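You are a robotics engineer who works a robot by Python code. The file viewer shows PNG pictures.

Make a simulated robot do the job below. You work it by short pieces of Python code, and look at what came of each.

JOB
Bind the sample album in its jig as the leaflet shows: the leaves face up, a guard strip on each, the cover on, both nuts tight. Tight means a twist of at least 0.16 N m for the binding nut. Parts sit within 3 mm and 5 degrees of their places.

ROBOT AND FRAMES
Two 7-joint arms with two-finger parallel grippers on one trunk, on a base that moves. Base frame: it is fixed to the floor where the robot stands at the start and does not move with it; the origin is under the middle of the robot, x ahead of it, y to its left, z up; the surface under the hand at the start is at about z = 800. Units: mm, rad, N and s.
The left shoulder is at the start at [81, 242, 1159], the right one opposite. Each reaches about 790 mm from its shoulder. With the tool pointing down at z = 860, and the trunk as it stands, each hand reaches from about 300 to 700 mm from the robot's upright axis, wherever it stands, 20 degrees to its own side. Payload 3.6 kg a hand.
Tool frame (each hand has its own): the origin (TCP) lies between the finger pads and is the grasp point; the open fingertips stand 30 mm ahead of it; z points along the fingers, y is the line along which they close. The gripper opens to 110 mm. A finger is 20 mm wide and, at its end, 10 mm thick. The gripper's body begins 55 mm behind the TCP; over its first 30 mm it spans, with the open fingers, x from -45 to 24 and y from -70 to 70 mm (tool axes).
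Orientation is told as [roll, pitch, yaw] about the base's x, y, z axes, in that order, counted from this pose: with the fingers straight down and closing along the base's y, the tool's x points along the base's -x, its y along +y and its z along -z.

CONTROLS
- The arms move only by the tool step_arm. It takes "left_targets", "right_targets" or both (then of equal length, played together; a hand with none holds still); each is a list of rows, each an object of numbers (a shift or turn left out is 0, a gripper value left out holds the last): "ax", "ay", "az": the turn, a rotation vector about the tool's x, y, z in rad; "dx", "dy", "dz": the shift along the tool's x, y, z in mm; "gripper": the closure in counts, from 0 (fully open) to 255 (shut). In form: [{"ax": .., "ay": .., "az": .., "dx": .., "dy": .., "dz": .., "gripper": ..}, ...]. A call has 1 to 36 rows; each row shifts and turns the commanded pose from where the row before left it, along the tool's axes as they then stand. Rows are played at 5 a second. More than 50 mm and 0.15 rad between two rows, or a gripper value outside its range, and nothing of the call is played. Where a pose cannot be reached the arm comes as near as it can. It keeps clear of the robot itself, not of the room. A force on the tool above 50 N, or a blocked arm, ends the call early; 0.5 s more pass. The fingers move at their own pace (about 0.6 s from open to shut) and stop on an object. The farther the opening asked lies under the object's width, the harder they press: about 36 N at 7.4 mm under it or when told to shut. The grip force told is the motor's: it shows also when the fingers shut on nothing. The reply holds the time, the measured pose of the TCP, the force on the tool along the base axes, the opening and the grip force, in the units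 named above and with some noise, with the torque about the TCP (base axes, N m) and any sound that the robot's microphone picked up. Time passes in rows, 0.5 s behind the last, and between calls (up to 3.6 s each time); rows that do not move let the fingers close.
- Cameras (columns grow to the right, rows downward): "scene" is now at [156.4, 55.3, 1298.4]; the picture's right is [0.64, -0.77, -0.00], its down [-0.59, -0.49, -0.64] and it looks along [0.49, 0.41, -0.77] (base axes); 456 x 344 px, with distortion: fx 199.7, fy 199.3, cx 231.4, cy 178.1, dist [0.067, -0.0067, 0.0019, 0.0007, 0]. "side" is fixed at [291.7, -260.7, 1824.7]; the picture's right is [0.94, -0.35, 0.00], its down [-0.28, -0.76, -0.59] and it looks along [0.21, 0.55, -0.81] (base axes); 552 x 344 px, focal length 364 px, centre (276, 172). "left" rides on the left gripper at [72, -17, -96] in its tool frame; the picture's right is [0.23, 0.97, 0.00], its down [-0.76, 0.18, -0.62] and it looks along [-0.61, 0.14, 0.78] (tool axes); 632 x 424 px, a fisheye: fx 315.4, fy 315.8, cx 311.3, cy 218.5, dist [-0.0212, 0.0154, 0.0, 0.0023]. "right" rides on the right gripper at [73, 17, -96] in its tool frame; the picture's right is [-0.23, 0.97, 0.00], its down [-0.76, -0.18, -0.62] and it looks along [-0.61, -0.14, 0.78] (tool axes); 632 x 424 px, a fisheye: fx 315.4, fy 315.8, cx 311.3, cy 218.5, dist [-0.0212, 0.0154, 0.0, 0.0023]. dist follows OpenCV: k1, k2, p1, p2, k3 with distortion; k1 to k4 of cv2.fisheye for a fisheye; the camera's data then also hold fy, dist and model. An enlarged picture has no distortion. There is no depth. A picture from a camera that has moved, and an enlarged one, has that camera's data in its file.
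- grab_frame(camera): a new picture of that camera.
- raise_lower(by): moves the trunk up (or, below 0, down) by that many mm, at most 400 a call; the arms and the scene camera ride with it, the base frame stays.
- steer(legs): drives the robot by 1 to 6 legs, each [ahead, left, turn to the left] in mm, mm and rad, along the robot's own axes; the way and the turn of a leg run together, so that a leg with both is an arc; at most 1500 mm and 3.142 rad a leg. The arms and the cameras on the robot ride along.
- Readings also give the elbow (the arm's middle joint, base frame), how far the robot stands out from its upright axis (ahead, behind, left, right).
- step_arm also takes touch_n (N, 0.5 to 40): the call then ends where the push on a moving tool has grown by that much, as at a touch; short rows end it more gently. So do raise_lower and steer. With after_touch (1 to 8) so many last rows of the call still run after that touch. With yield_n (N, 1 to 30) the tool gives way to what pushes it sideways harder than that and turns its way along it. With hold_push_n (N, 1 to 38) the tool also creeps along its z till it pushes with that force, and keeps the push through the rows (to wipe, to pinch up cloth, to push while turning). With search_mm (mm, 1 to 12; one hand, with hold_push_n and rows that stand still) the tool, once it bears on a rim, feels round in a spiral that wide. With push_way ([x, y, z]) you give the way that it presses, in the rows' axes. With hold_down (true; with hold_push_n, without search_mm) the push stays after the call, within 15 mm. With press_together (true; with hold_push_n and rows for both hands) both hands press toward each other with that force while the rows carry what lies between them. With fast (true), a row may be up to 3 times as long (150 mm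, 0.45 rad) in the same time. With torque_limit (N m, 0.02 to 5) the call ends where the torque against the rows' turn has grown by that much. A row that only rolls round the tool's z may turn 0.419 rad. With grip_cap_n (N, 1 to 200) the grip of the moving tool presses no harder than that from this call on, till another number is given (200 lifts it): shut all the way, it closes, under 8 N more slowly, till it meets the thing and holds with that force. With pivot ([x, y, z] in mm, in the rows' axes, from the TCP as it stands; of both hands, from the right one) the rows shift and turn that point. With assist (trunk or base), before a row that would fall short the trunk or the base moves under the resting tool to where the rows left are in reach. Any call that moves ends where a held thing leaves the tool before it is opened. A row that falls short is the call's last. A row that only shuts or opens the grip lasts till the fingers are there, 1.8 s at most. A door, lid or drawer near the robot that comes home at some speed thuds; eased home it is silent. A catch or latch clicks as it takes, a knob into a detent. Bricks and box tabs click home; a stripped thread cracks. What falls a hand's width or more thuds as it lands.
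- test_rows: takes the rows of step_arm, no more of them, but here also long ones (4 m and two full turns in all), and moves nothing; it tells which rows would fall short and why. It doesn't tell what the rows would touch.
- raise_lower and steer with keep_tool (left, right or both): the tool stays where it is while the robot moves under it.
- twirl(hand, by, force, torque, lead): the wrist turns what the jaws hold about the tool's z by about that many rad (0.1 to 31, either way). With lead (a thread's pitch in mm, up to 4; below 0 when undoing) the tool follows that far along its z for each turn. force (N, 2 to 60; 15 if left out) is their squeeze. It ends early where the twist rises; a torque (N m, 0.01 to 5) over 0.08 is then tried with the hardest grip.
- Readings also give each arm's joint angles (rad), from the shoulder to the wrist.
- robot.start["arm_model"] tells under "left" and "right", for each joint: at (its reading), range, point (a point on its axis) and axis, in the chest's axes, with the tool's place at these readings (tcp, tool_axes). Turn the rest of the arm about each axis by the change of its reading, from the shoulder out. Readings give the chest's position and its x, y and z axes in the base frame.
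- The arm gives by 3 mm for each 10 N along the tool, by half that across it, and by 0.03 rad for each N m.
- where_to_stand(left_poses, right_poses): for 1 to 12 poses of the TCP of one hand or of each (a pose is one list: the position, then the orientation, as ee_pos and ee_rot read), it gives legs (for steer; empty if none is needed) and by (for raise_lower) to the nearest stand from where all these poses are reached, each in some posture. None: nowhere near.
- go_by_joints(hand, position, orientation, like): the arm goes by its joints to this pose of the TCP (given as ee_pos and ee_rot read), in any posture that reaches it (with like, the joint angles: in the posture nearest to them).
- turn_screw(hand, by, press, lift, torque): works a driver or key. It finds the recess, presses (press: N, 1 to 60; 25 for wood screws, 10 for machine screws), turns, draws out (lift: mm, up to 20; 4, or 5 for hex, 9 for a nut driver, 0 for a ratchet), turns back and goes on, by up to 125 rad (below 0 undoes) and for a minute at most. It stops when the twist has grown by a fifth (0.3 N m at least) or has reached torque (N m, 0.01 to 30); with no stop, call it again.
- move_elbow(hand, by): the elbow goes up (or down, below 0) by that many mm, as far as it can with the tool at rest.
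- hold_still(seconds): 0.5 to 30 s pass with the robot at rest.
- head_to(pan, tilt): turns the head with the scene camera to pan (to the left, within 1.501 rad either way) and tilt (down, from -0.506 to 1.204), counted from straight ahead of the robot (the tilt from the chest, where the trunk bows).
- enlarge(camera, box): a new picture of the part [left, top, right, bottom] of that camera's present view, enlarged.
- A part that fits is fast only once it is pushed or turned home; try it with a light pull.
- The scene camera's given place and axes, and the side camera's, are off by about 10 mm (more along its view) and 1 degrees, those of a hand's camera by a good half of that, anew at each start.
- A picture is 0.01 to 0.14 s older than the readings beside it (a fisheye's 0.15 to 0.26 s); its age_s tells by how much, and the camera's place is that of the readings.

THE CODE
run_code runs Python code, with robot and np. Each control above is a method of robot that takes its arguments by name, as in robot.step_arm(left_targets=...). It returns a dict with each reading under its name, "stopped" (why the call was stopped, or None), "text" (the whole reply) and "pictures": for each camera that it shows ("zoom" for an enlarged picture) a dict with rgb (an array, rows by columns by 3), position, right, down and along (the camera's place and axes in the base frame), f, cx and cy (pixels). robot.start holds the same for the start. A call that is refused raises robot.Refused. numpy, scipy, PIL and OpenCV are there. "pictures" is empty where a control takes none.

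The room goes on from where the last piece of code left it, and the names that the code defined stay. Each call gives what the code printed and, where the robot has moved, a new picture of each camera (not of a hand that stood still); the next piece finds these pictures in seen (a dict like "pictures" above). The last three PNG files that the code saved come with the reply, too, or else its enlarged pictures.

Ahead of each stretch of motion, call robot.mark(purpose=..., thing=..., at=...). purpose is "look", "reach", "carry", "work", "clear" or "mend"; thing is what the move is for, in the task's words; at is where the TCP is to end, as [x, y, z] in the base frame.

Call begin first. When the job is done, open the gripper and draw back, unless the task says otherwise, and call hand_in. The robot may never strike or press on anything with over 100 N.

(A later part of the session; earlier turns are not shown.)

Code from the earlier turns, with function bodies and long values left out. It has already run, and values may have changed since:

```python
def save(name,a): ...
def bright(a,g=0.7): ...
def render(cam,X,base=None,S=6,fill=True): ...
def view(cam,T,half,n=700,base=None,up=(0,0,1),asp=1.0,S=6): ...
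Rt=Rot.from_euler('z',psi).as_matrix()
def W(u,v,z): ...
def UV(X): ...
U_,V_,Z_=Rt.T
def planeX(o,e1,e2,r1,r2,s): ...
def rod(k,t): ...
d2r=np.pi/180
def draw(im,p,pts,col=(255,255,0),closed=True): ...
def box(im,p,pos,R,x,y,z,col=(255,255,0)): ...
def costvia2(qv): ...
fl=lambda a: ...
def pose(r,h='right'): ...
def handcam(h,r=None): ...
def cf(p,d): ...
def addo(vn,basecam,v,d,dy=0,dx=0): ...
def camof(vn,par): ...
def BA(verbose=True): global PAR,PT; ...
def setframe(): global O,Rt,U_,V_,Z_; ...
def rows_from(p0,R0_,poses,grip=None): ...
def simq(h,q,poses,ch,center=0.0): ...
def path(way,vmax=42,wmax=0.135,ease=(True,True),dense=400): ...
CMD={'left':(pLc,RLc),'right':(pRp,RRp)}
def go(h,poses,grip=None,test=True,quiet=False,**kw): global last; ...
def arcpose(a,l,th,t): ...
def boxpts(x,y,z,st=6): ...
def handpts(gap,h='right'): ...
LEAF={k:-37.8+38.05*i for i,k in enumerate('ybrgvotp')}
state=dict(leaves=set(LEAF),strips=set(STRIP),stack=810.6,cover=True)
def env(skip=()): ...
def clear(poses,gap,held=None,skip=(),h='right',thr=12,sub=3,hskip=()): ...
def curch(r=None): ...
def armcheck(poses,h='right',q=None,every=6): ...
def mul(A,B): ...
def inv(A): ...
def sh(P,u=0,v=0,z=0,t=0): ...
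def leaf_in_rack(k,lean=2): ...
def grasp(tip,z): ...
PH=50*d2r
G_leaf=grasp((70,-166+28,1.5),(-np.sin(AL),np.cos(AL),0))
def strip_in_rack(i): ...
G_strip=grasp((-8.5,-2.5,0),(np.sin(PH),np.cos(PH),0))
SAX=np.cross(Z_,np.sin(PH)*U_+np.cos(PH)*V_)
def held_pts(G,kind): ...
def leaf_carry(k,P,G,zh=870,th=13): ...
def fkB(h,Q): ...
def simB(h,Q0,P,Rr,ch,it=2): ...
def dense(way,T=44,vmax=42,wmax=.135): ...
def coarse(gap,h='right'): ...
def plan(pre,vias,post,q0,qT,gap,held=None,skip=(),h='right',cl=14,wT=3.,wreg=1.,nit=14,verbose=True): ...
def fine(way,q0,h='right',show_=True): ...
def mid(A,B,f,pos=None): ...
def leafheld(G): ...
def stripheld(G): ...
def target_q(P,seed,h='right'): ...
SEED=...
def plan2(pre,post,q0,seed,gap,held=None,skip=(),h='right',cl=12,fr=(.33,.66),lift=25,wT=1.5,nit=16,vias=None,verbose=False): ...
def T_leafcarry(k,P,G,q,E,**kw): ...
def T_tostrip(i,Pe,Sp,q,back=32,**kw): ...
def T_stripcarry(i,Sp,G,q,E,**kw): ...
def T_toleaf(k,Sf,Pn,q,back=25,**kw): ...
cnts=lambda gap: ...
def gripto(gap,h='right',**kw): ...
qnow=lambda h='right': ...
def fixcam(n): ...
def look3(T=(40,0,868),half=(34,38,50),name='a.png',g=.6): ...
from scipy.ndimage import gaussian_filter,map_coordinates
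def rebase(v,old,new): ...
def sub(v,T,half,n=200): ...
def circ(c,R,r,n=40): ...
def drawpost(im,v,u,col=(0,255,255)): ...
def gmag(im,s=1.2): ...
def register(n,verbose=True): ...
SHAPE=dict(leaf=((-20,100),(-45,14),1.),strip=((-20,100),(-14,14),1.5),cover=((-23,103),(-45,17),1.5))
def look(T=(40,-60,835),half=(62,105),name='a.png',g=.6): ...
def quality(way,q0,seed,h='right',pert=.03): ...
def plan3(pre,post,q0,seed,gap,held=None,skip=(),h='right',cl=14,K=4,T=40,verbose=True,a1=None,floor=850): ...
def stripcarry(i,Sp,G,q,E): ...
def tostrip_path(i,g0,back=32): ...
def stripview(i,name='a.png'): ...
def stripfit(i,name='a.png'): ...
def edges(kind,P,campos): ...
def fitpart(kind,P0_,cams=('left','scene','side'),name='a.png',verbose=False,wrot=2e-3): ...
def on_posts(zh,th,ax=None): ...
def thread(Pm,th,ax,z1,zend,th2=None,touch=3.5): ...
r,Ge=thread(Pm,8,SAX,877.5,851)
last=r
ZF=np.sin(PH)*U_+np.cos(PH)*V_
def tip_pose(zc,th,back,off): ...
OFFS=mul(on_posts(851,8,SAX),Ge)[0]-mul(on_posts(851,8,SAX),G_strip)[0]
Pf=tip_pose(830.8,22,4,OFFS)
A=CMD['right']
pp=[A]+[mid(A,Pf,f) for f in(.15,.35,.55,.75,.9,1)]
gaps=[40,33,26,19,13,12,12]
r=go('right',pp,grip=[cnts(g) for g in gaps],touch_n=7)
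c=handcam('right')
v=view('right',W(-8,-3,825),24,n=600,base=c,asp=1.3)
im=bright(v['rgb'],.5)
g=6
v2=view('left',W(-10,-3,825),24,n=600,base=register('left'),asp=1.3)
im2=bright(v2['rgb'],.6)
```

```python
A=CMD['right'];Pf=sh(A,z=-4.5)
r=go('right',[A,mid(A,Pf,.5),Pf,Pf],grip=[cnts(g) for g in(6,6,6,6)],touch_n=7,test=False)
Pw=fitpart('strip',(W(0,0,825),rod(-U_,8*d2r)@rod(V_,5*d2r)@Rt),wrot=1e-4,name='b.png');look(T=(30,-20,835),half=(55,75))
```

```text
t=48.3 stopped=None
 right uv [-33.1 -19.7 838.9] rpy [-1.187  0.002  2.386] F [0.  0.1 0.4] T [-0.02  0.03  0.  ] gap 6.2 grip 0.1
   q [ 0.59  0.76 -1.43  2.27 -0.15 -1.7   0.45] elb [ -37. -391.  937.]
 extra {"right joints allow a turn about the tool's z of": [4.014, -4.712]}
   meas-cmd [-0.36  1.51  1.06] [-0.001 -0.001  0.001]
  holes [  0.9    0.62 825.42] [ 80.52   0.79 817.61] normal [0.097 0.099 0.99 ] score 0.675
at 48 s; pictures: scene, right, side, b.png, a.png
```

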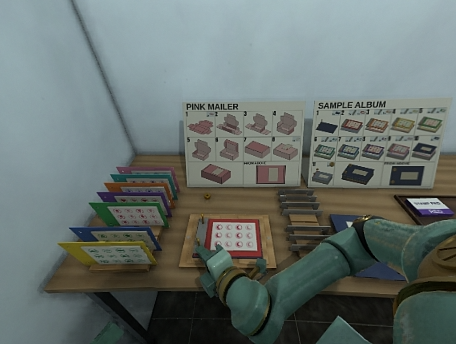

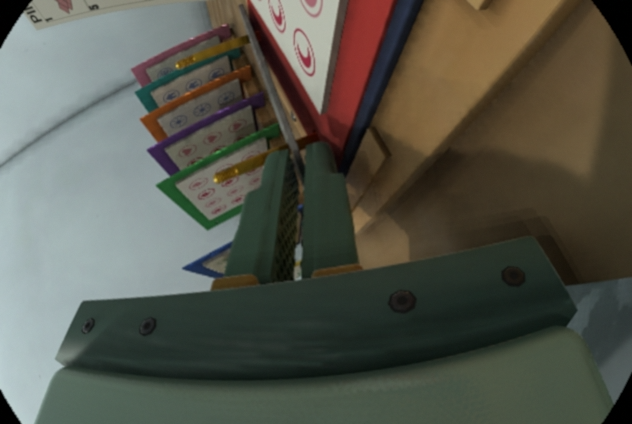

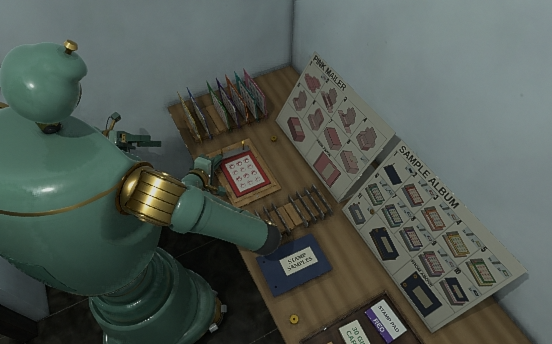

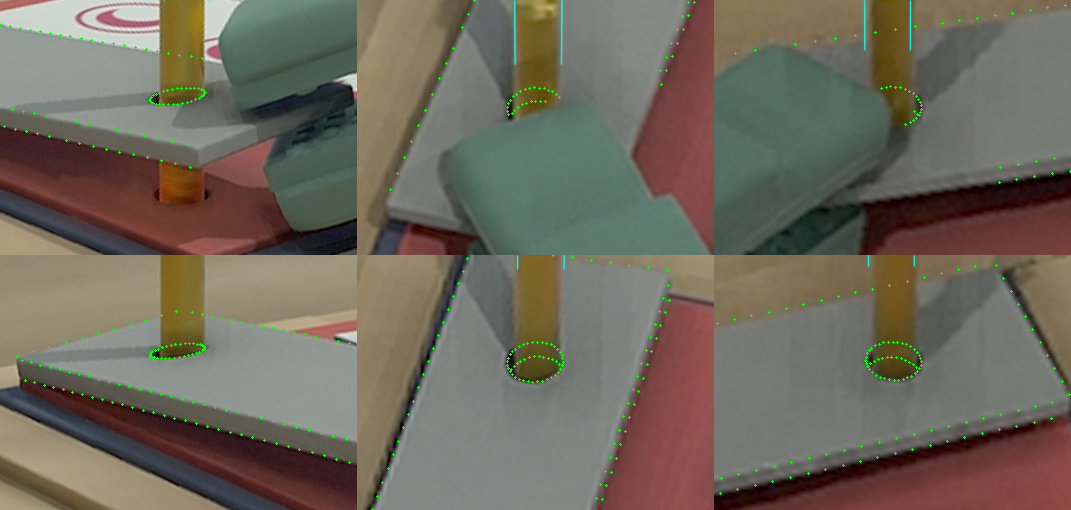

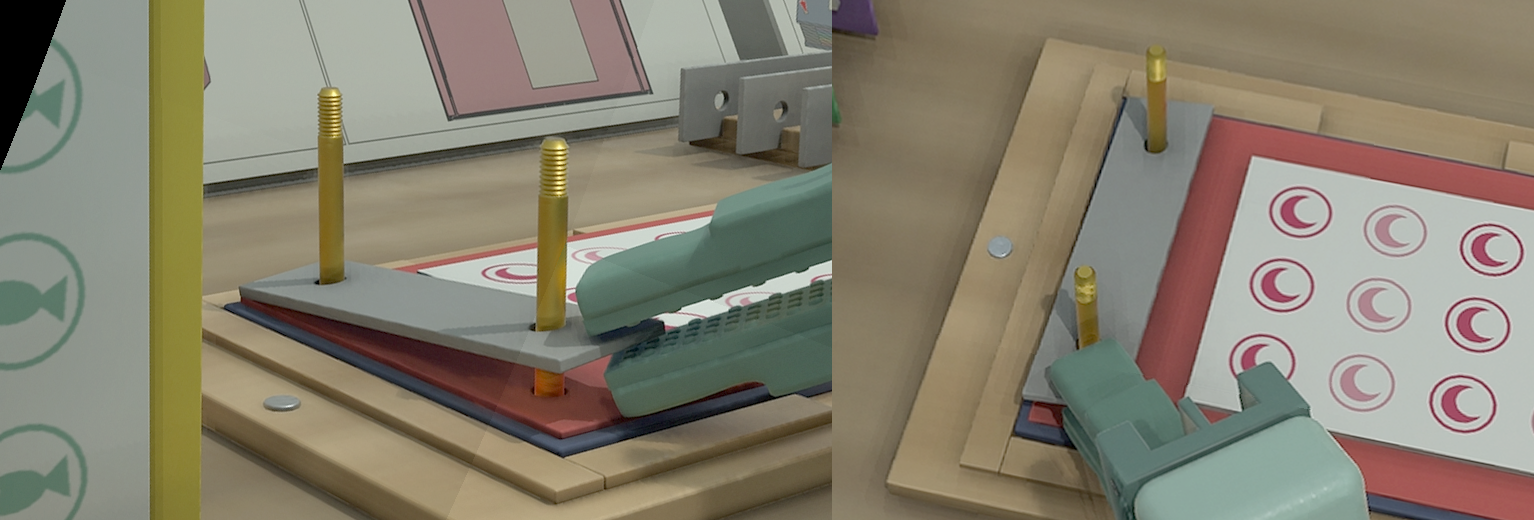

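```python
A=CMD['right'];Bk=(A[0]-22*ZF+3*Z_,A[1])
robot.mark(purpose='clear',thing='guard strip',at=fl(Bk[0]))
r=go('right',path([A,Bk],vmax=12)+[Bk],grip=cnts(9))
Pw=fitpart('strip',(W(0,0,814),Rt),wrot=1e-3,name='b.png');look(T=(30,-20,835),half=(55,75))
```

```text
t=49.5 stopped=None
 right uv [-49.6 -34.7 841.6] rpy [-1.187  0.002  2.386] F [ 0.6 -0.2  0.9] T [0.03 0.01 0.  ] gap 8.9 grip 0.2
   q [ 0.54  0.77 -1.44  2.32 -0.19 -1.74  0.46] elb [ -41. -401.  932.]
 extra {"right joints allow a turn about the tool's z of": [4.014, -4.712]}
   meas-cmd [0.04 0.66 0.76] [-0.001 -0.001  0.001]
  holes [  0.06   0.69 814.43] [ 80.06   0.5  814.44] normal [-0.    -0.008  1.   ] score 0.642
at 50 s; pictures: scene, right, side, b.png, a.png
```

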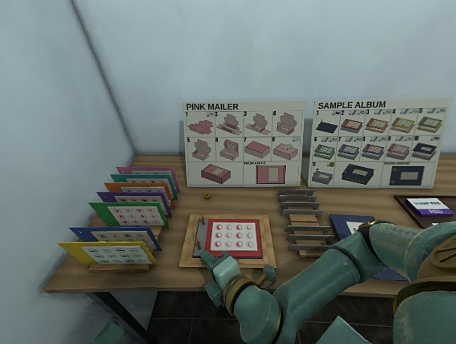

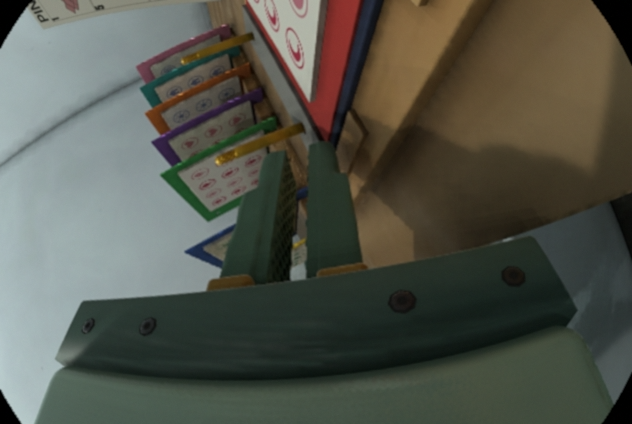

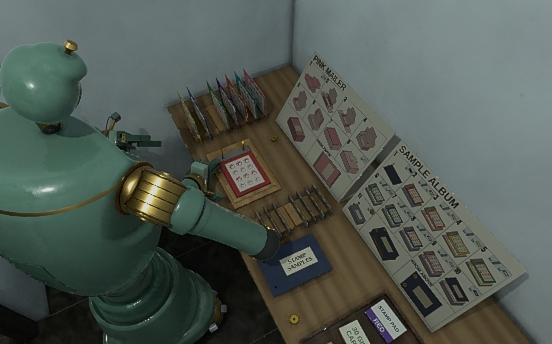

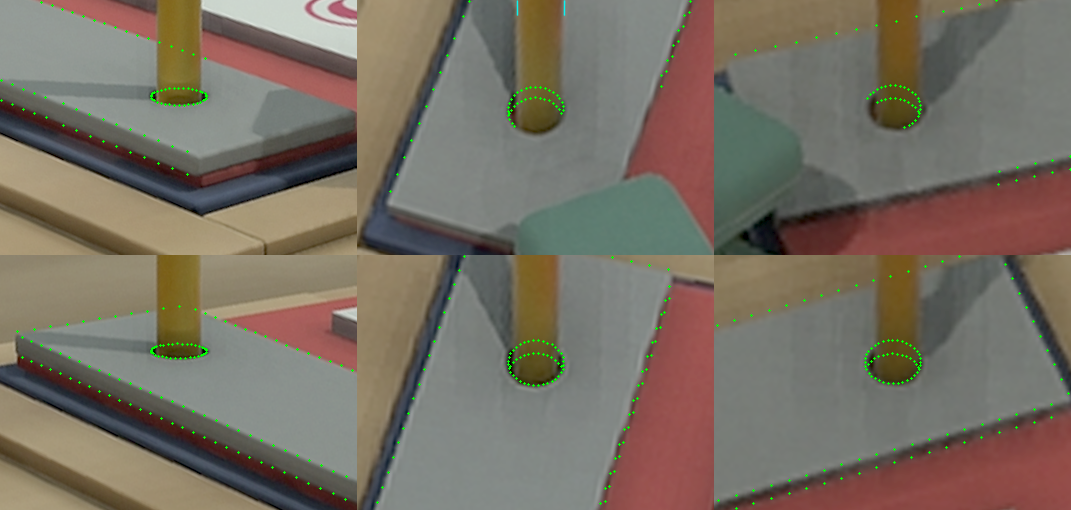

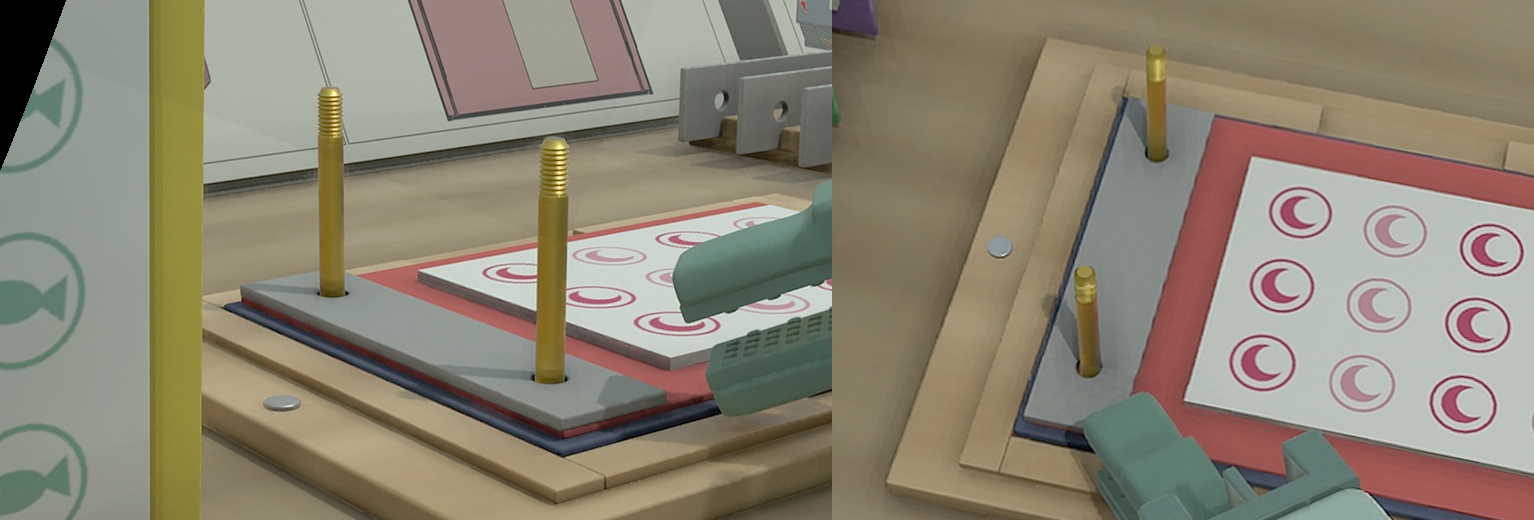

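```python
state['stack']=815.9
def leaf_reach(k,pre=None):
    Pn=mul(leaf_in_rack(k),G_leaf);pre=[CMD['right']] if pre is None else pre
    w=plan3(pre,[sh(Pn,t=-52),sh(Pn,t=-40)],qnow(),SEED['Pn'],21,skip=('leaf_'+k,),cl=14)[:-1]
    p1=path(w,vmax=38,wmax=.125,ease=(True,False));p2=path([w[-1],Pn],vmax=20,ease=(False,True));pp=p1+p2
    q1=fine(w+[Pn],qnow());print('  ',clear(pp,21,skip=('leaf_'+k,),thr=9));return Pn,pp,q1
Pn,pp,q1=leaf_reach('o')
E=mul(on_posts(876,13),G_leaf);w=T_leafcarry('o',Pn,G_leaf,q1,E,verbose=1);fine(w,q1);print(quality(w,q1,SEED['Pe']))
```

```text
plan3 cost 12.5 its 11 smin 0.17 [[4, -54, 889], [82, -44, 928], [111, -9, 947], [132, 20, 939], [147, 50, 924]]
  rows 20 margins [1.4  1.19 0.71 0.17 2.24 1.13 1.56] dq/row 0.21 elb zmin 935 end [ 1.31  0.82 -1.54  1.49 -0.62  0.23 -1.44]
   {('finger', 'rim'): (6.4, 0), ('finger', 'stack'): (1.6, 0), ('finger', 'leaf_t_hi'): (5.1, 22)}
  plan cost 4.3 its 1 [[147.0, 104.0, 905.0], [147.0, 104.0, 921.0], [147.0, 13.0, 954.0], [152.0, -78.0, 979.0], [107.0, -140.0, 969.0], [80.0, -162.0, 929.0], [80.0, -162.0, 915.0]]
  rows 19 margins [1.55 1.01 0.94 0.61 2.24 1.76 1.47] dq/row 0.19 elb zmin 1066 end [ 1.17  1.47 -1.63  1.73 -0.3   1.11 -0.82]
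(np.float64(3.01363272160083), (np.float64(0.71), np.float64(0.24), np.float64(0.16), 19))
at 50 s; pictures: none, as the robot has not moved
```

```python
def leafview(k,name='a.png'):
    c=handcam('right');v=view('right',W(LEAF[k]-5,125,905),42,n=480,base=c,asp=1.5);im=bright(v['rgb'],.6);g=last['right_finger_gap']/2
    L=leaf_in_rack(k,4);box(im,v,L[0],L[1],(-20,100),(-166,14),(-.9,.9))
    save(name,im)
robot.mark(purpose='reach',thing='orange leaf',at=fl(Pn[0]))
r=go('right',pp,grip=cnts(21));leafview('o')
```

```text
t=54.6 stopped=None
 right uv [147.4 104.3 905.6] rpy [ 0.092  1.216 -1.37 ] F [ 1.5  0.3 -0.3] T [-0.04 -0.03 -0.01] gap 20.7 grip 0.1
   q [ 1.33  0.82 -1.56  1.5  -0.6   0.22 -1.44] elb [  61. -335. 1066.]
 extra {"right joints allow a turn about the tool's z of": [6.109, -1.92]}
   meas-cmd [-0.06  0.23  0.95] [-0.004  0.003 -0.002]
at 55 s; pictures: scene, right, side, a.png
```

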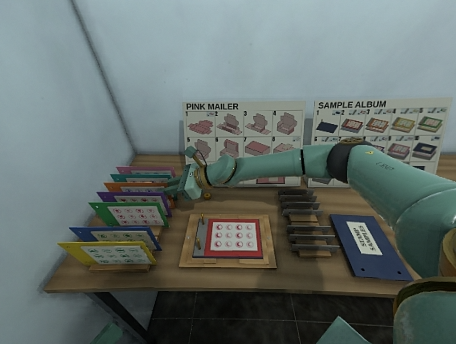

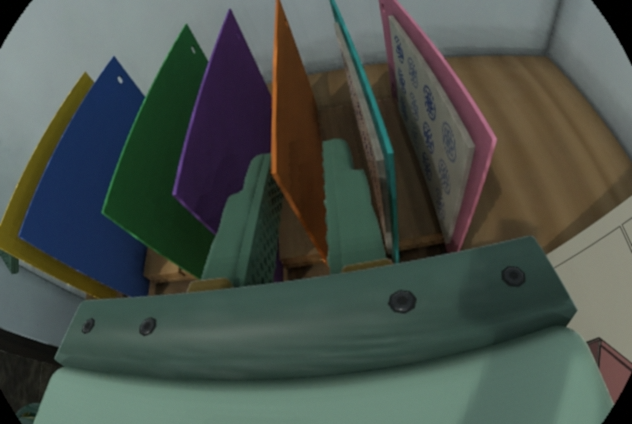

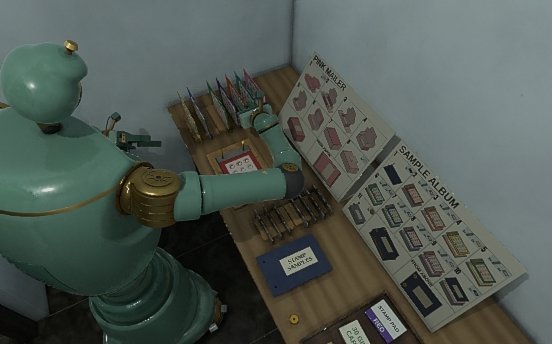

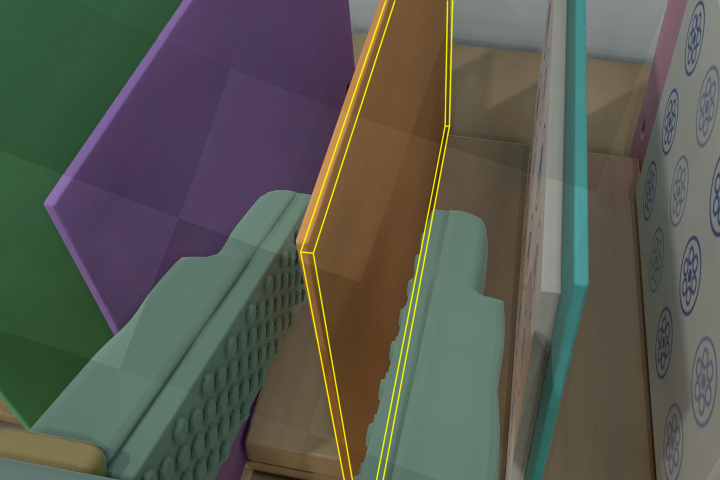

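```python
HOV={'leaf':np.array([-2.2,.6,1.5]),'strip':np.array([.3,1.5,0])}
def leaf_fetch(k,zend=830):
    r=gripto(0)
    assert 2.5<r['right_finger_gap']<5.5 and np.linalg.norm(r['right_mean force'])<8
    state['leaves'].discard(k)
    E=sh(mul(on_posts(873.5,13),G_leaf),*HOV['leaf'])
    w=T_leafcarry(k,CMD['right'],G_leaf,qnow(),E);s,info=quality(w,qnow(),SEED['Pe']);print('  quality',np.round(info,2));assert info[0]>.15 and info[1]<.7
    pp=path(w,vmax=38,wmax=.125);cl=clear(pp,5,held_pts(G_leaf,'leaf'),thr=8);print('  ',cl);assert all(v[0]>1 for v in cl.values())
    robot.mark(purpose='carry',thing=NAME[k]+' leaf',at=fl(mul(on_posts(zend,17),G_leaf)[0]))
    r=go('right',pp+[pp[-1]]*2);assert r['stopped'] is None
    return fitpart('leaf',on_posts(873.5,13))
NAME=dict(r='red',o='orange',y='yellow',g='green',t='teal',b='blue',v='purple',p='pink')
SHAPE['leaf']=((-20,100),(-45,14),.9)
Pm=leaf_fetch('o')
```

```text
t=55.1 stopped=None
 right uv [147.6 104.5 905.9] rpy [ 0.087  1.216 -1.373] F [-0.4 -0.3 -0.2] T [-0.02 -0.02  0.1 ] gap 3.6 grip 35.3
   q [ 1.33  0.82 -1.56  1.5  -0.6   0.22 -1.44] elb [  63. -333. 1066.]
 extra {'left_mean force': [-0.33, -0.24, 0.26], 'right_mean force': [0.03, 0.15, -0.17], "right joints allow a turn about the tool's z of": [6.109, -1.92]}
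  quality [ 0.73  0.18  0.15 18.  ]
   {('held', 'lrack'): (1.7, 0)}
t=59.6 stopped=None
 right uv [  77.6 -160.7  914. ] rpy [-1.355 -0.076 -2.685] F [-0.8  0.7 -0.3] T [-0.02 -0.02 -0.02] gap 3.6 grip 36.4
   q [ 1.02  1.48 -1.48  1.75 -0.31  1.09 -0.8 ] elb [ -11. -514. 1123.]
 extra {'left_mean force': [-0.16, 0.16, 0.37], 'right_mean force': [0.4, -0.34, -0.54], "right joints allow a turn about the tool's z of": [3.84, -2.094]}
   meas-cmd [-0.44  0.34  0.15] [-0.002 -0.002 -0.001]
  holes [ -1.65  -0.84 872.03] [ 78.35  -1.01 872.31] normal [-0.003  0.232  0.973] score 0.715
at 60 s; pictures: scene, right, side, a.png
```

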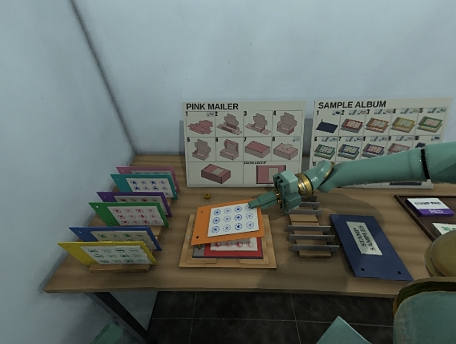

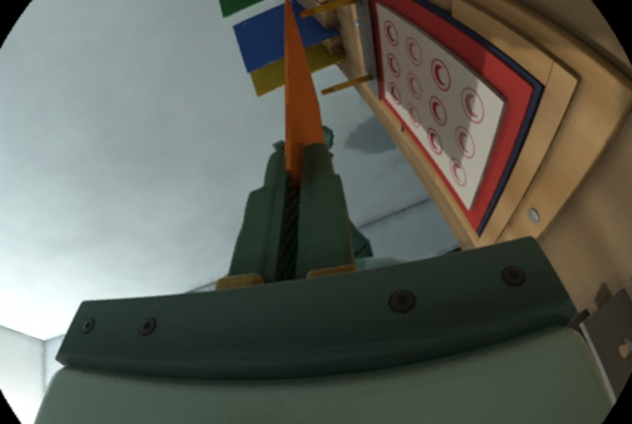

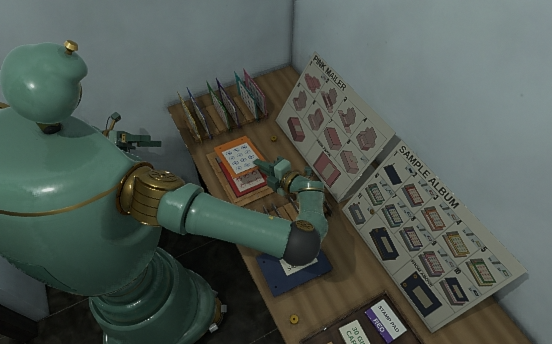

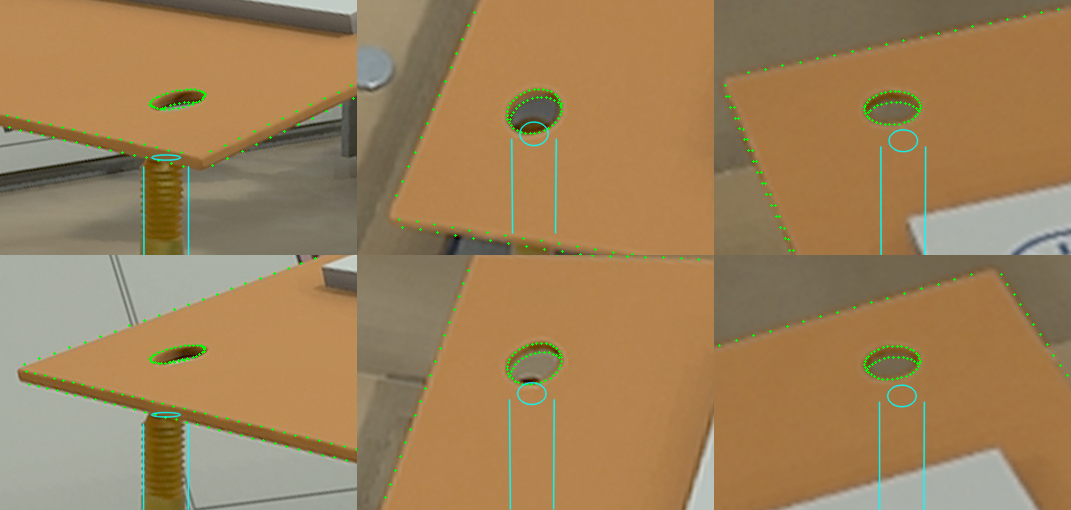

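```python
def leaf_place(Pm,zend,th2):
    r,Ge=thread(Pm,13.3,None,868.5,zend,th2);assert r['stopped'] is None
    ztip=UV(CMD['right'][0]+30*CMD['right'][1][:,2])[2]
    g=float(min(88,2*((ztip-state['stack']-3.5)/np.cos(th2*d2r)-11)));print('  tip z %.1f open to %.0f'%(ztip,g))
    Pc=fitpart('leaf',on_posts(zend,th2),name='b.png');assert abs(UV(Pc[0])[2]-zend)<3.5
    robot.mark(purpose='clear',thing='leaf',at=fl(sh(CMD['right'],t=-32)[0]))
    n=max(2,int(np.ceil(g/23)));r=go('right',[CMD['right']]*n,grip=[cnts(x) for x in np.linspace(4,g,n+1)[1:]],test=False,quiet=True);return g
def goto_strip(i,g):
    Sp,pp,gaps=tostrip_path(i,g);robot.mark(purpose='reach',thing='guard strip',at=fl(Sp[0]))
    r=go('right',pp+[pp[-1]],grip=[cnts(x) for x in gaps+[15]]);look(name='c.png');return stripfit(i)
HOV['leaf']=np.array([-1.2,1.1,2.5])
g=leaf_place(Pm,829,17);state['stack']=817.7
du,dv=goto_strip(5,g);print(du,dv)
```

```text
11 {}
t=62.6 stopped=None
 right uv [  79.7 -156.5  881.7] rpy [-1.302 -0.095 -2.687] F [ 1.2 -3.4 -0.5] T [-0.12 -0.06  0.01] gap 3.6 grip 35.9
   q [ 1.    1.41 -1.49  1.69 -0.35  1.06 -0.78] elb [  -4. -503. 1109.]
 extra {"right joints allow a turn about the tool's z of": [3.84, -2.269]}
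   meas-cmd [-0.46  0.59  1.17] [ 0.005 -0.005  0.   ]
  tip z 872.5 open to 88
  holes [  0.62   0.71 830.45] [ 80.62   0.79 830.65] normal [-0.003  0.286  0.958] score 0.626
  rows 16 margins [1.89 0.72 0.81 0.84 2.38 1.63 0.58] dq/row 0.18 elb zmin 1107 end [ 1.07  1.76 -1.75  1.57 -0.39  1.   -2.42]
{('finger', 'stack'): (2.9, 0)}
t=68.2 stopped=None
 right uv [ 124.  -400.2  866.9] rpy [-0.006  0.877 -1.458] F [ 0.2 -0.7  0. ] T [0.   0.   0.02] gap 15.0 grip 0.1
   q [ 1.11  1.84 -1.74  1.56 -0.47  1.1  -2.42] elb [ -86. -571. 1188.]
 extra {"right joints allow a turn about the tool's z of": [6.283, -0.698]}
   meas-cmd [-1.17 -0.7   0.83] [0.004 0.004 0.001]
  strip seen du -1.15 dv -2.10; reading-cmd [-1.17 -0.7   0.83]
0.023944436119352153 -1.3998539787222133
at 68 s; pictures: scene, right, side, b.png, c.png, a.png
```

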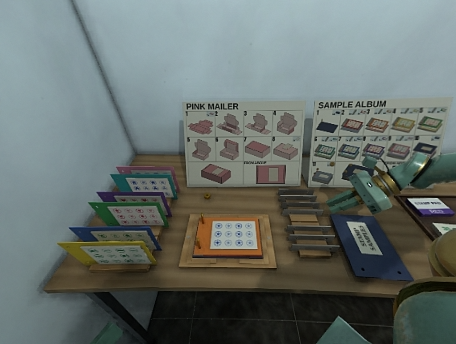

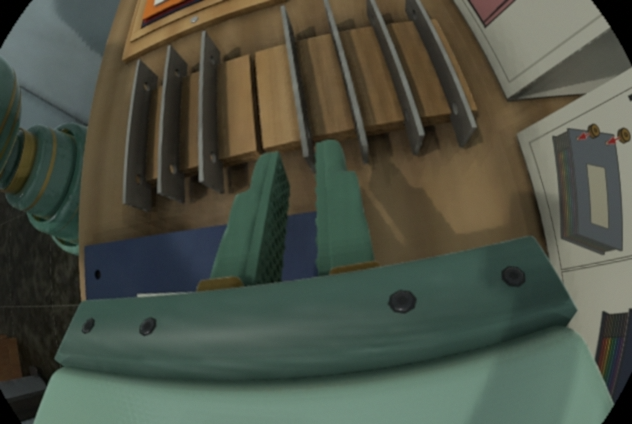

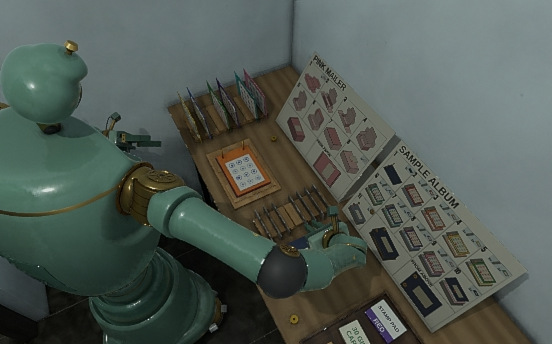

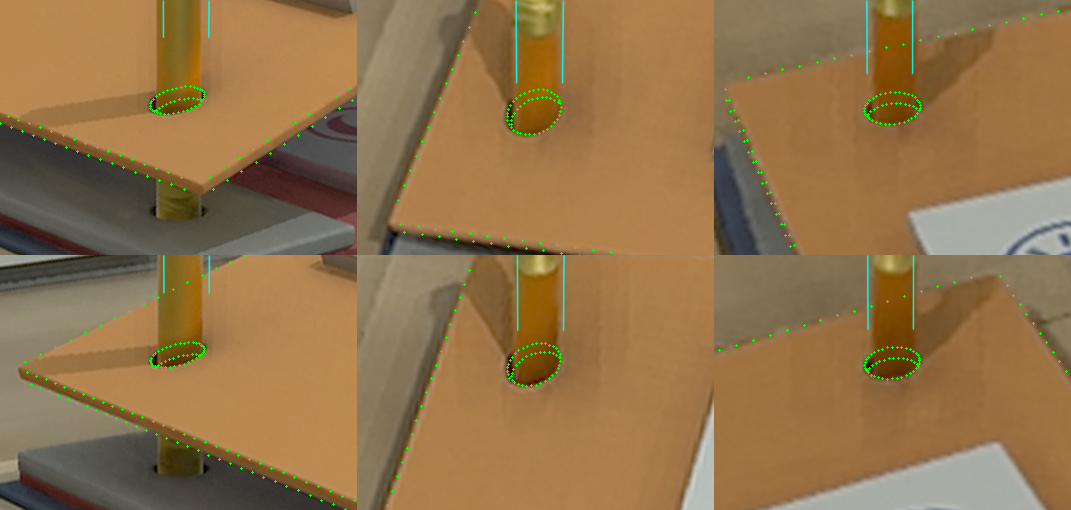

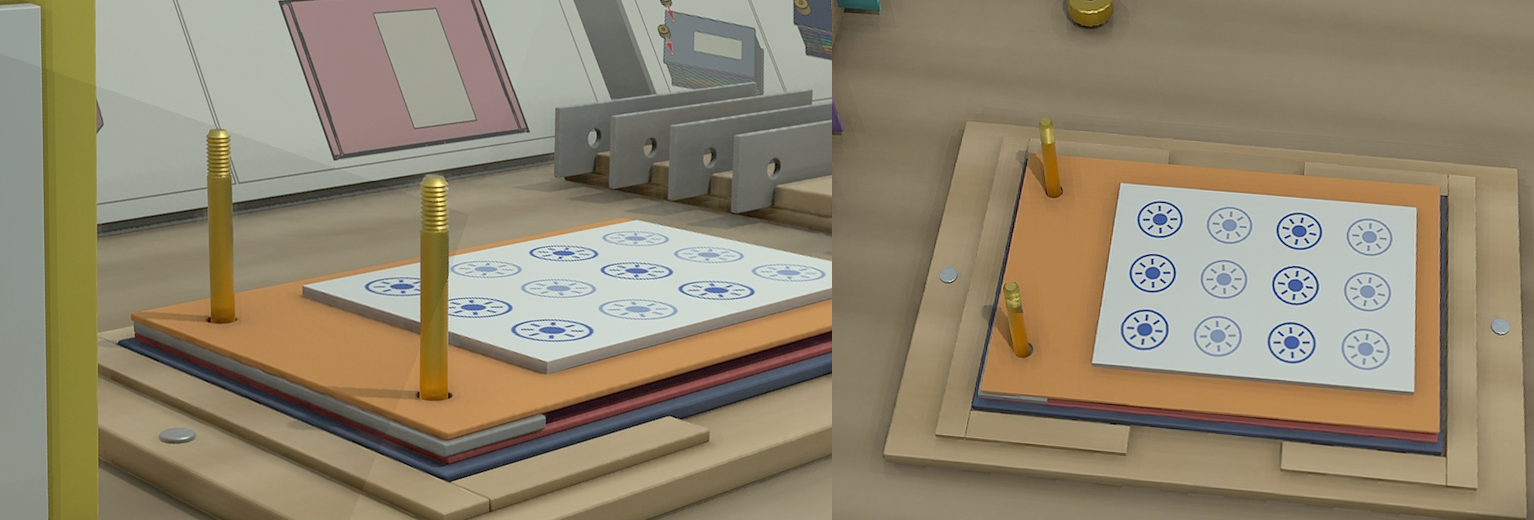

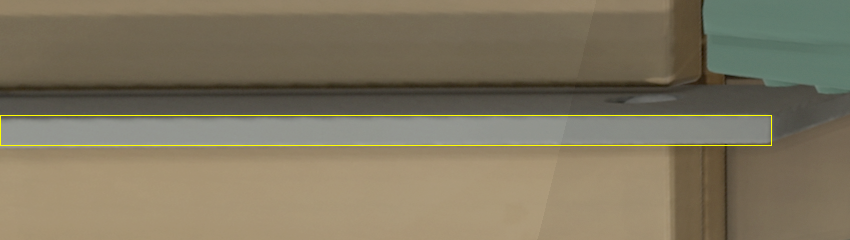

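```python
POST=np.zeros((2,2))
def drawpost(im,v,u,col=(0,255,255)):
    d=POST[0 if u<40 else 1];c=W(u+d[0],d[1],864.9);s=np.cross(c-v['position'],Z_);s/=np.linalg.norm(s)
    draw(im,v,circ(c,Rt,1.9),col)
    for k in(1,-1): draw(im,v,[c+k*3*s-1.2*Z_,c+k*3*s-12*Z_],col,False)
def fitposts(cams=('left','scene','side'),name=None):
    global POST
    C={n:register(n,False) for n in cams};new=[];rows=[]
    for u in(0,80):
        A=[];b=[];wt=[];row=[]
        for n in cams:
            c0=W(u,0,0);s=np.cross(c0+858*Z_-C[n]['position'],Z_);s/=np.linalg.norm(s)
            zl=max(state['stack']+4,846) if n!='left' else max(state['stack']+3,840)
            X=planeX(c0,s,Z_,(-7,7),(862,min(zl,856)),12);im=render(n,X,C[n]);f=np.sqrt(im.astype(np.float32)/255);sg=2.2 if n=='left' else 3.5
            g=np.sqrt(sum(gaussian_filter(f[...,c],(6,sg),order=(0,1))**2 for c in range(3)));pr=np.sqrt(g).mean(0)
            xs=np.arange(-2,2,.02);sc=np.interp((xs+7-2.95)*12,np.arange(len(pr)),pr)+np.interp((xs+7+2.95)*12,np.arange(len(pr)),pr);d=xs[sc.argmax()]
            A.append((s@Rt)[:2]);b.append(d);wt.append(dict(left=1,scene=.7,side=.5)[n])
        A,b,wt=np.array(A),np.array(b),np.array(wt);x=np.linalg.lstsq(A*wt[:,None],b*wt,rcond=None)[0];new.append(x);print('  post',u,x.round(2),'res',(A@x-b).round(2))
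    new=np.array(new);new[:,0]=new[:,0].mean();POST=new
    if name:
        for u in(0,80):
            for n in cams: s_=view(n,W(u,0,858),11,n=220,base=C[n]);im=bright(s_['rgb'],.6);drawpost(im,s_,u);rows.append(im)
        save(name,np.hstack(rows))
def on_posts(zh,th,ax=None):
    R=rod(-U_ if ax is None else ax,th*d2r)@Rt;e=R[:,0]@Rt;R=rod(Z_,-np.arctan2(e[1],e[0])+(POST[1,1]-POST[0,1])/80)@R;e=R[:,0]@Rt
    return W(40-40*e[0]+POST[0,0],POST[0,1],zh),R
fitposts(name='b.png')
def strip_fetch(i,du,dv,th=8):
    Sp=sh(mul(strip_in_rack(i),G_strip),u=float(np.clip(du,-2,2)),v=float(np.clip(dv,-2,2)))
    r=go('right',path([CMD['right'],sh(Sp,t=-16),Sp],vmax=16),quiet=True);assert r['stopped'] is None
    r=gripto(0);assert 1<r['right_finger_gap']<3.5 and np.linalg.norm(r['right_mean force'])<10
    state['strips'].discard(i);zh=872.5+80*np.sin(th*d2r)*np.sin(PH)
    Se=sh(mul(on_posts(zh,th,SAX),G_strip),*HOV['strip'])
    w=stripcarry(i,CMD['right'],G_strip,qnow(),Se);s,info=quality(w,qnow(),SEED['Se']);assert info[0]>.15 and info[1]<.7
    pp=path(w,vmax=38,wmax=.125);cl=clear(pp,3,held_pts(G_strip,'strip'),thr=8);print('  ',cl);assert all(v[0]>1 for v in cl.values())
    robot.mark(purpose='carry',thing='guard strip',at=fl(mul(on_posts(state['stack']+14,th,SAX),G_strip)[0]))
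    r=go('right',pp+[pp[-1]]*2);assert r['stopped'] is None
    return fitpart('strip',on_posts(zh,th,SAX))
Pm=strip_fetch(5,du,dv)
```

```text
post 0 [0.76 0.6 ] res [-0.01  0.03 -0.06]
  post 80 [0.56 0.61] res [-0.04  0.09 -0.13]
t=70.1 stopped=None
 right uv [ 125.4 -376.8  842. ] rpy [ 0.004  0.876 -1.448] F [-0.9  0.4  0. ] T [-0.03  0.01  0.02] gap 1.9 grip 35.8
   q [ 1.11  1.77 -1.78  1.57 -0.4   1.   -2.42] elb [ -71. -566. 1170.]
 extra {'left_mean force': [0.22, -0.4, 0.12], 'right_mean force': [-0.02, 0.16, 0.09], "right joints allow a turn about the tool's z of": [6.283, -0.698]}
  plan3 cost 10.2 its 5 smin 0.16 [[130, -302, 886], [131, -138, 916], [111, -8, 939], [84, 38, 957], [23, 12, 922]]
  quality [ 0.25  0.32  0.25 21.  ]
   {('held', 'srack'): (3.2, 0), ('finger', 'postN'): (6.7, 22), ('held', 'postF'): (5.7, 22)}
t=75.2 stopped=None
 right uv [-29.4 -19.6 886.9] rpy [-1.438  0.     2.391] F [-0.5  1.  -0.2] T [ 0.05  0.01 -0.01] gap 1.9 grip 36.1
   q [ 0.43  0.75 -1.27  2.31 -0.5  -1.57  0.36] elb [ -64. -410.  919.]
 extra {'left_mean force': [0.23, -0.2, -0.15], 'right_mean force': [-0.27, 0.18, -0.89], "right joints allow a turn about the tool's z of": [4.014, -5.061]}
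   meas-cmd [0.5  0.04 0.57] [ 0.004 -0.005  0.001]
  holes [  1.52   1.06 880.89] [ 81.1    1.66 872.74] normal [0.101 0.088 0.991] score 0.595
at 75 s; pictures: scene, right, side, b.png, a.png
```

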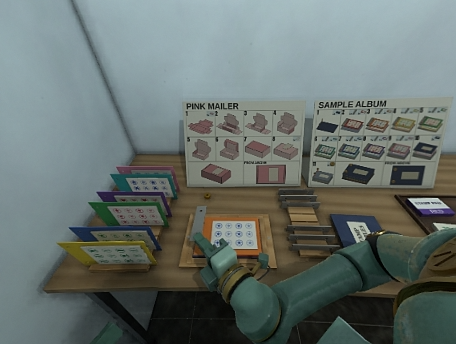

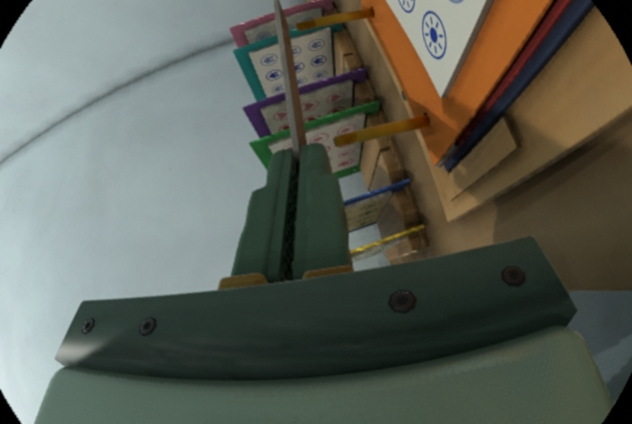

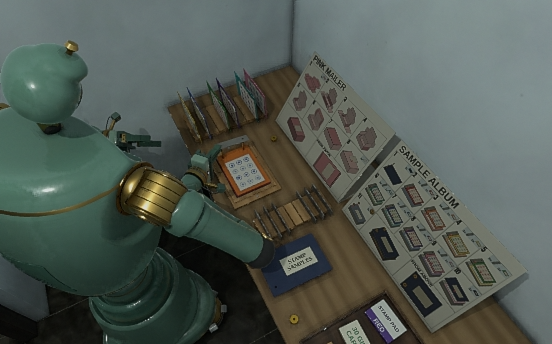

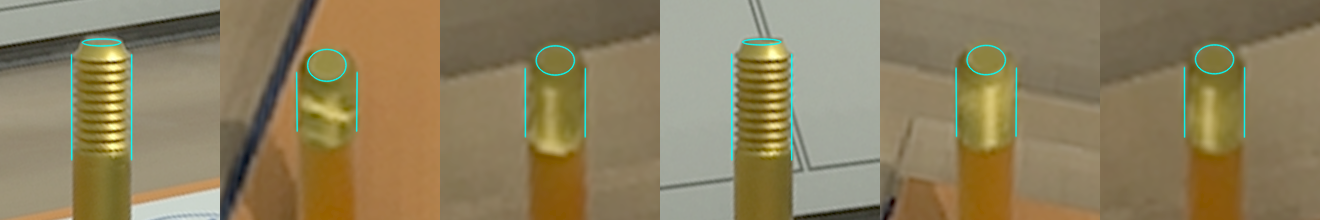

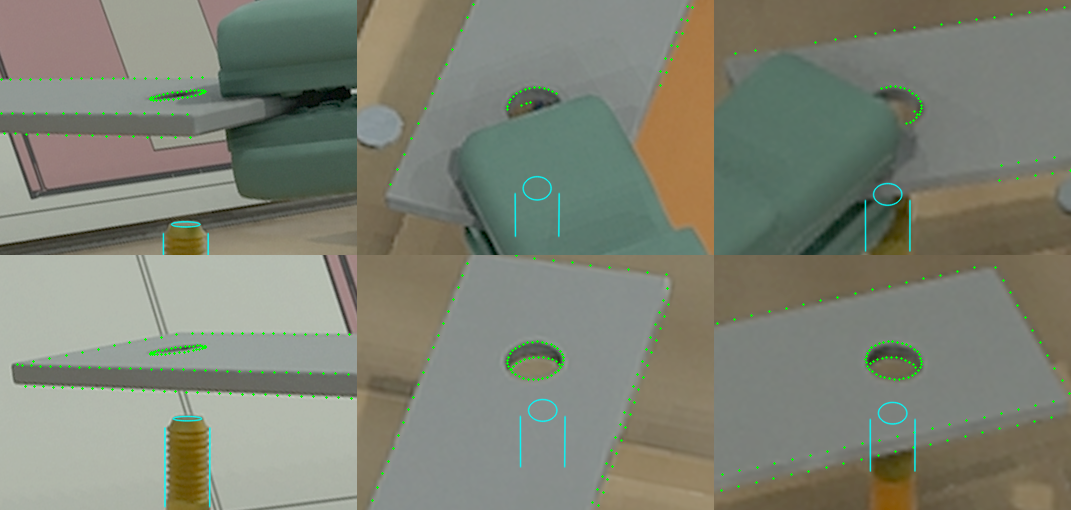

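```python
def strip_place(Pm,th=8):
    zc=state['stack']+13.4;zend=max(853,zc-.5);z1=868.3+80*np.sin(th*d2r)*np.sin(PH)
    r,Ge=thread(Pm,th,SAX,z1,zend);assert r['stopped'] is None
    A=CMD['right'];offs=A[0]-tip_pose(zend+1,th,0,0)[0];offs=offs-Z_*(offs@Z_-np.clip(offs@Z_,-1.5,1.5))
    th2=th
    while zc+85*np.sin(th2*d2r)-58*np.cos(th2*d2r)<806.5: th2+=.5
    Pf=tip_pose(zc,th2,max(0,4*(th2-8)/14),offs);print('  offs',(offs@Rt).round(1),'pitch',th2)
    pp=[A]+(path([A,Pf],vmax=5,ease=(False,True)) if np.linalg.norm(Pf[0]-A[0])>1.5 else [])
    print('  ',clear(pp,6.5,thr=5))
    r=go('right',pp+[pp[-1]],grip=cnts(6.5),touch_n=7)
    return fitpart('strip',on_posts(state['stack']+12.5,7.5,SAX),wrot=1e-4)
Pw=strip_place(Pm);look(T=(30,-20,835),half=(55,75),name='b.png')
```

```text
9 {('finger', 'postN'): (1.8, 0)}
t=77.0 stopped=stopped in row 6 (right hand): the force on the tool changed by as much as was asked; the commanded pose now lies on the row's line, as far along as the tool got
 right uv [-31.  -18.9 879.6] rpy [-1.427 -0.001  2.379] F [ 0.4 -0.2 -0.7] T [-0.01  0.04  0.03] gap 1.9 grip 35.9
   q [ 0.43  0.74 -1.28  2.28 -0.5  -1.58  0.39] elb [ -63. -405.  919.]
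 extra {"right joints allow a turn about the tool's z of": [4.014, -5.061], 'stopped in row 6 (right hand)': "the force on the tool changed by as much as was asked; the commanded pose now lies on the row's line, as far along as the tool got"}
   meas-cmd [0. 0. 0.] [0. 0. 0.]
Traceback (most recent call last):
  File "code73", line 13, in <module>
    Pw=strip_place(Pm);look(T=(30,-20,835),half=(55,75),name='b.png')
  File "code73", line 4, in strip_place
    r,Ge=thread(Pm,th,SAX,z1,zend);assert r['stopped'] is None
                                          ^^^^^^^^^^^^^^^^^^^^
AssertionError
at 77 s; pictures: scene, right, side
```

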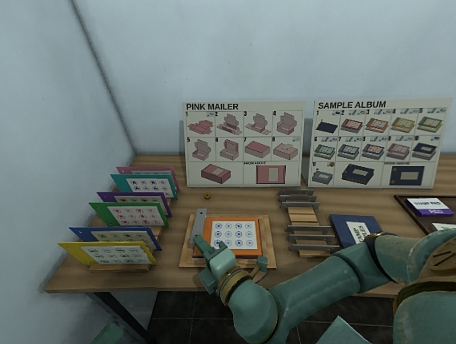

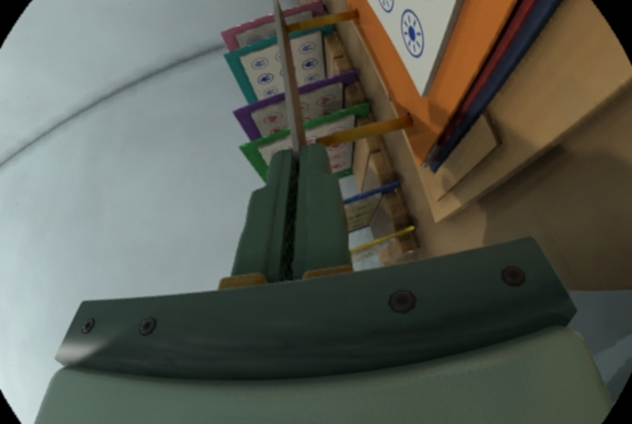

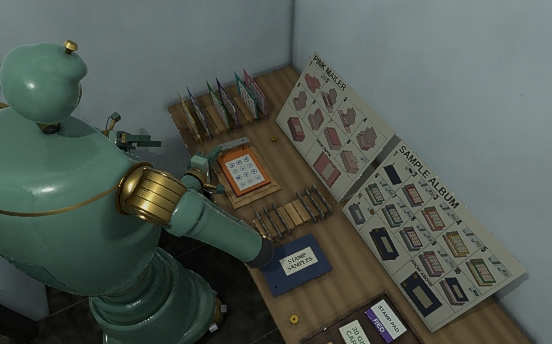

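```python
Pm=fitpart('strip',on_posts(873.5,8,SAX),wrot=3e-4);print(POST)
C={n:register(n,False) for n in('left','scene','side')}
ims=[]
for u,z in((0,868),(80,866)):
    for n in('left','scene'):
        s_=view(n,W(u,0,z),13,n=380,base=C[n]);im=bright(s_['rgb'],.6);drawpost(im,s_,u);ims.append(im)
save('b.png',np.hstack(ims))
```

```text
holes [  0.61   1.98 872.34] [ 80.16   1.63 863.86] normal [0.106 0.088 0.991] score 0.683
[[0.66  0.603]
 [0.66  0.612]]
at 77 s; pictures: a.png, b.png
```

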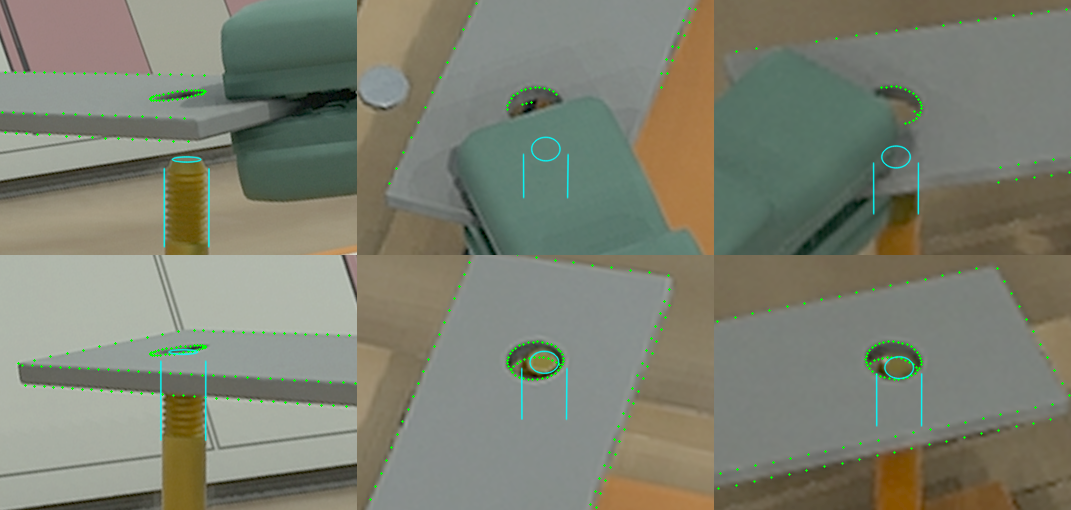

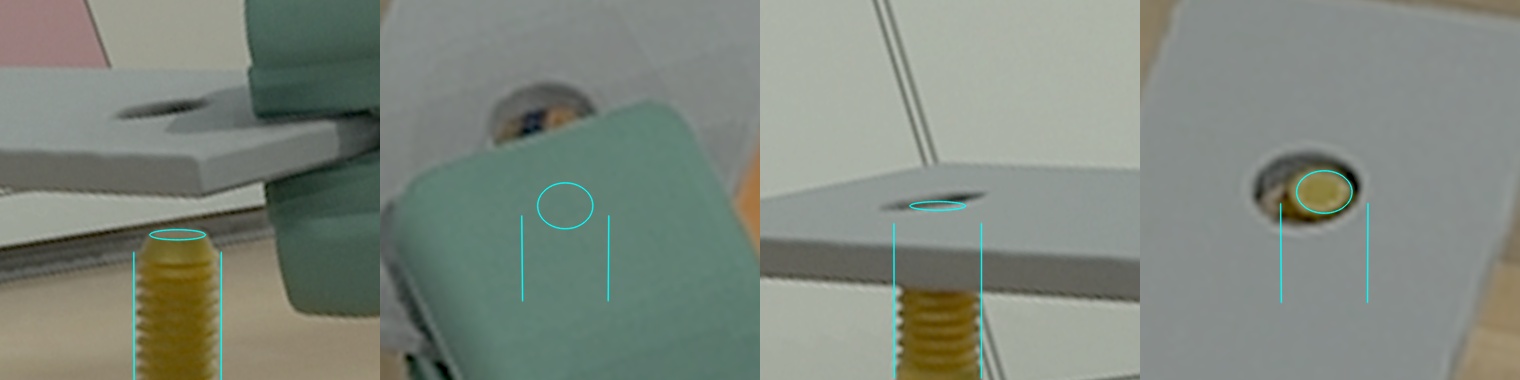

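```python
Ge=mul(inv(Pm),CMD['right'])
T1=mul(on_posts(871.5,8,SAX),Ge);T1=sh(T1,v=-.2)
T2=sh(mul(on_posts(868,8,SAX),Ge),v=-.2)
r=go('right',[T1,mid(T1,T2,.5),T2,T2,T2],touch_n=4,test=False)
Pm=fitpart('strip',on_posts(868,8,SAX),wrot=3e-4)
```

```text
t=78.1 stopped=None
 right uv [-29.9 -19.3 873.4] rpy [-1.43   0.001  2.382] F [-0.5 -1.2  0.7] T [-0.01 -0.08 -0.13] gap 1.9 grip 36.1
   q [ 0.43  0.74 -1.29  2.26 -0.52 -1.57  0.4 ] elb [ -64. -405.  917.]
 extra {'left_mean force': [0.19, -0.03, -0.13], 'right_mean force': [0.09, -0.95, 0.46], "right joints allow a turn about the tool's z of": [4.014, -5.061]}
   meas-cmd [ 0.78  1.28 -1.92] [ 0.002 -0.004 -0.002]
  holes [  1.59   1.58 867.66] [ 81.16   1.52 859.4 ] normal [0.103 0.089 0.991] score 0.635
at 78 s; pictures: scene, right, side, a.png
```

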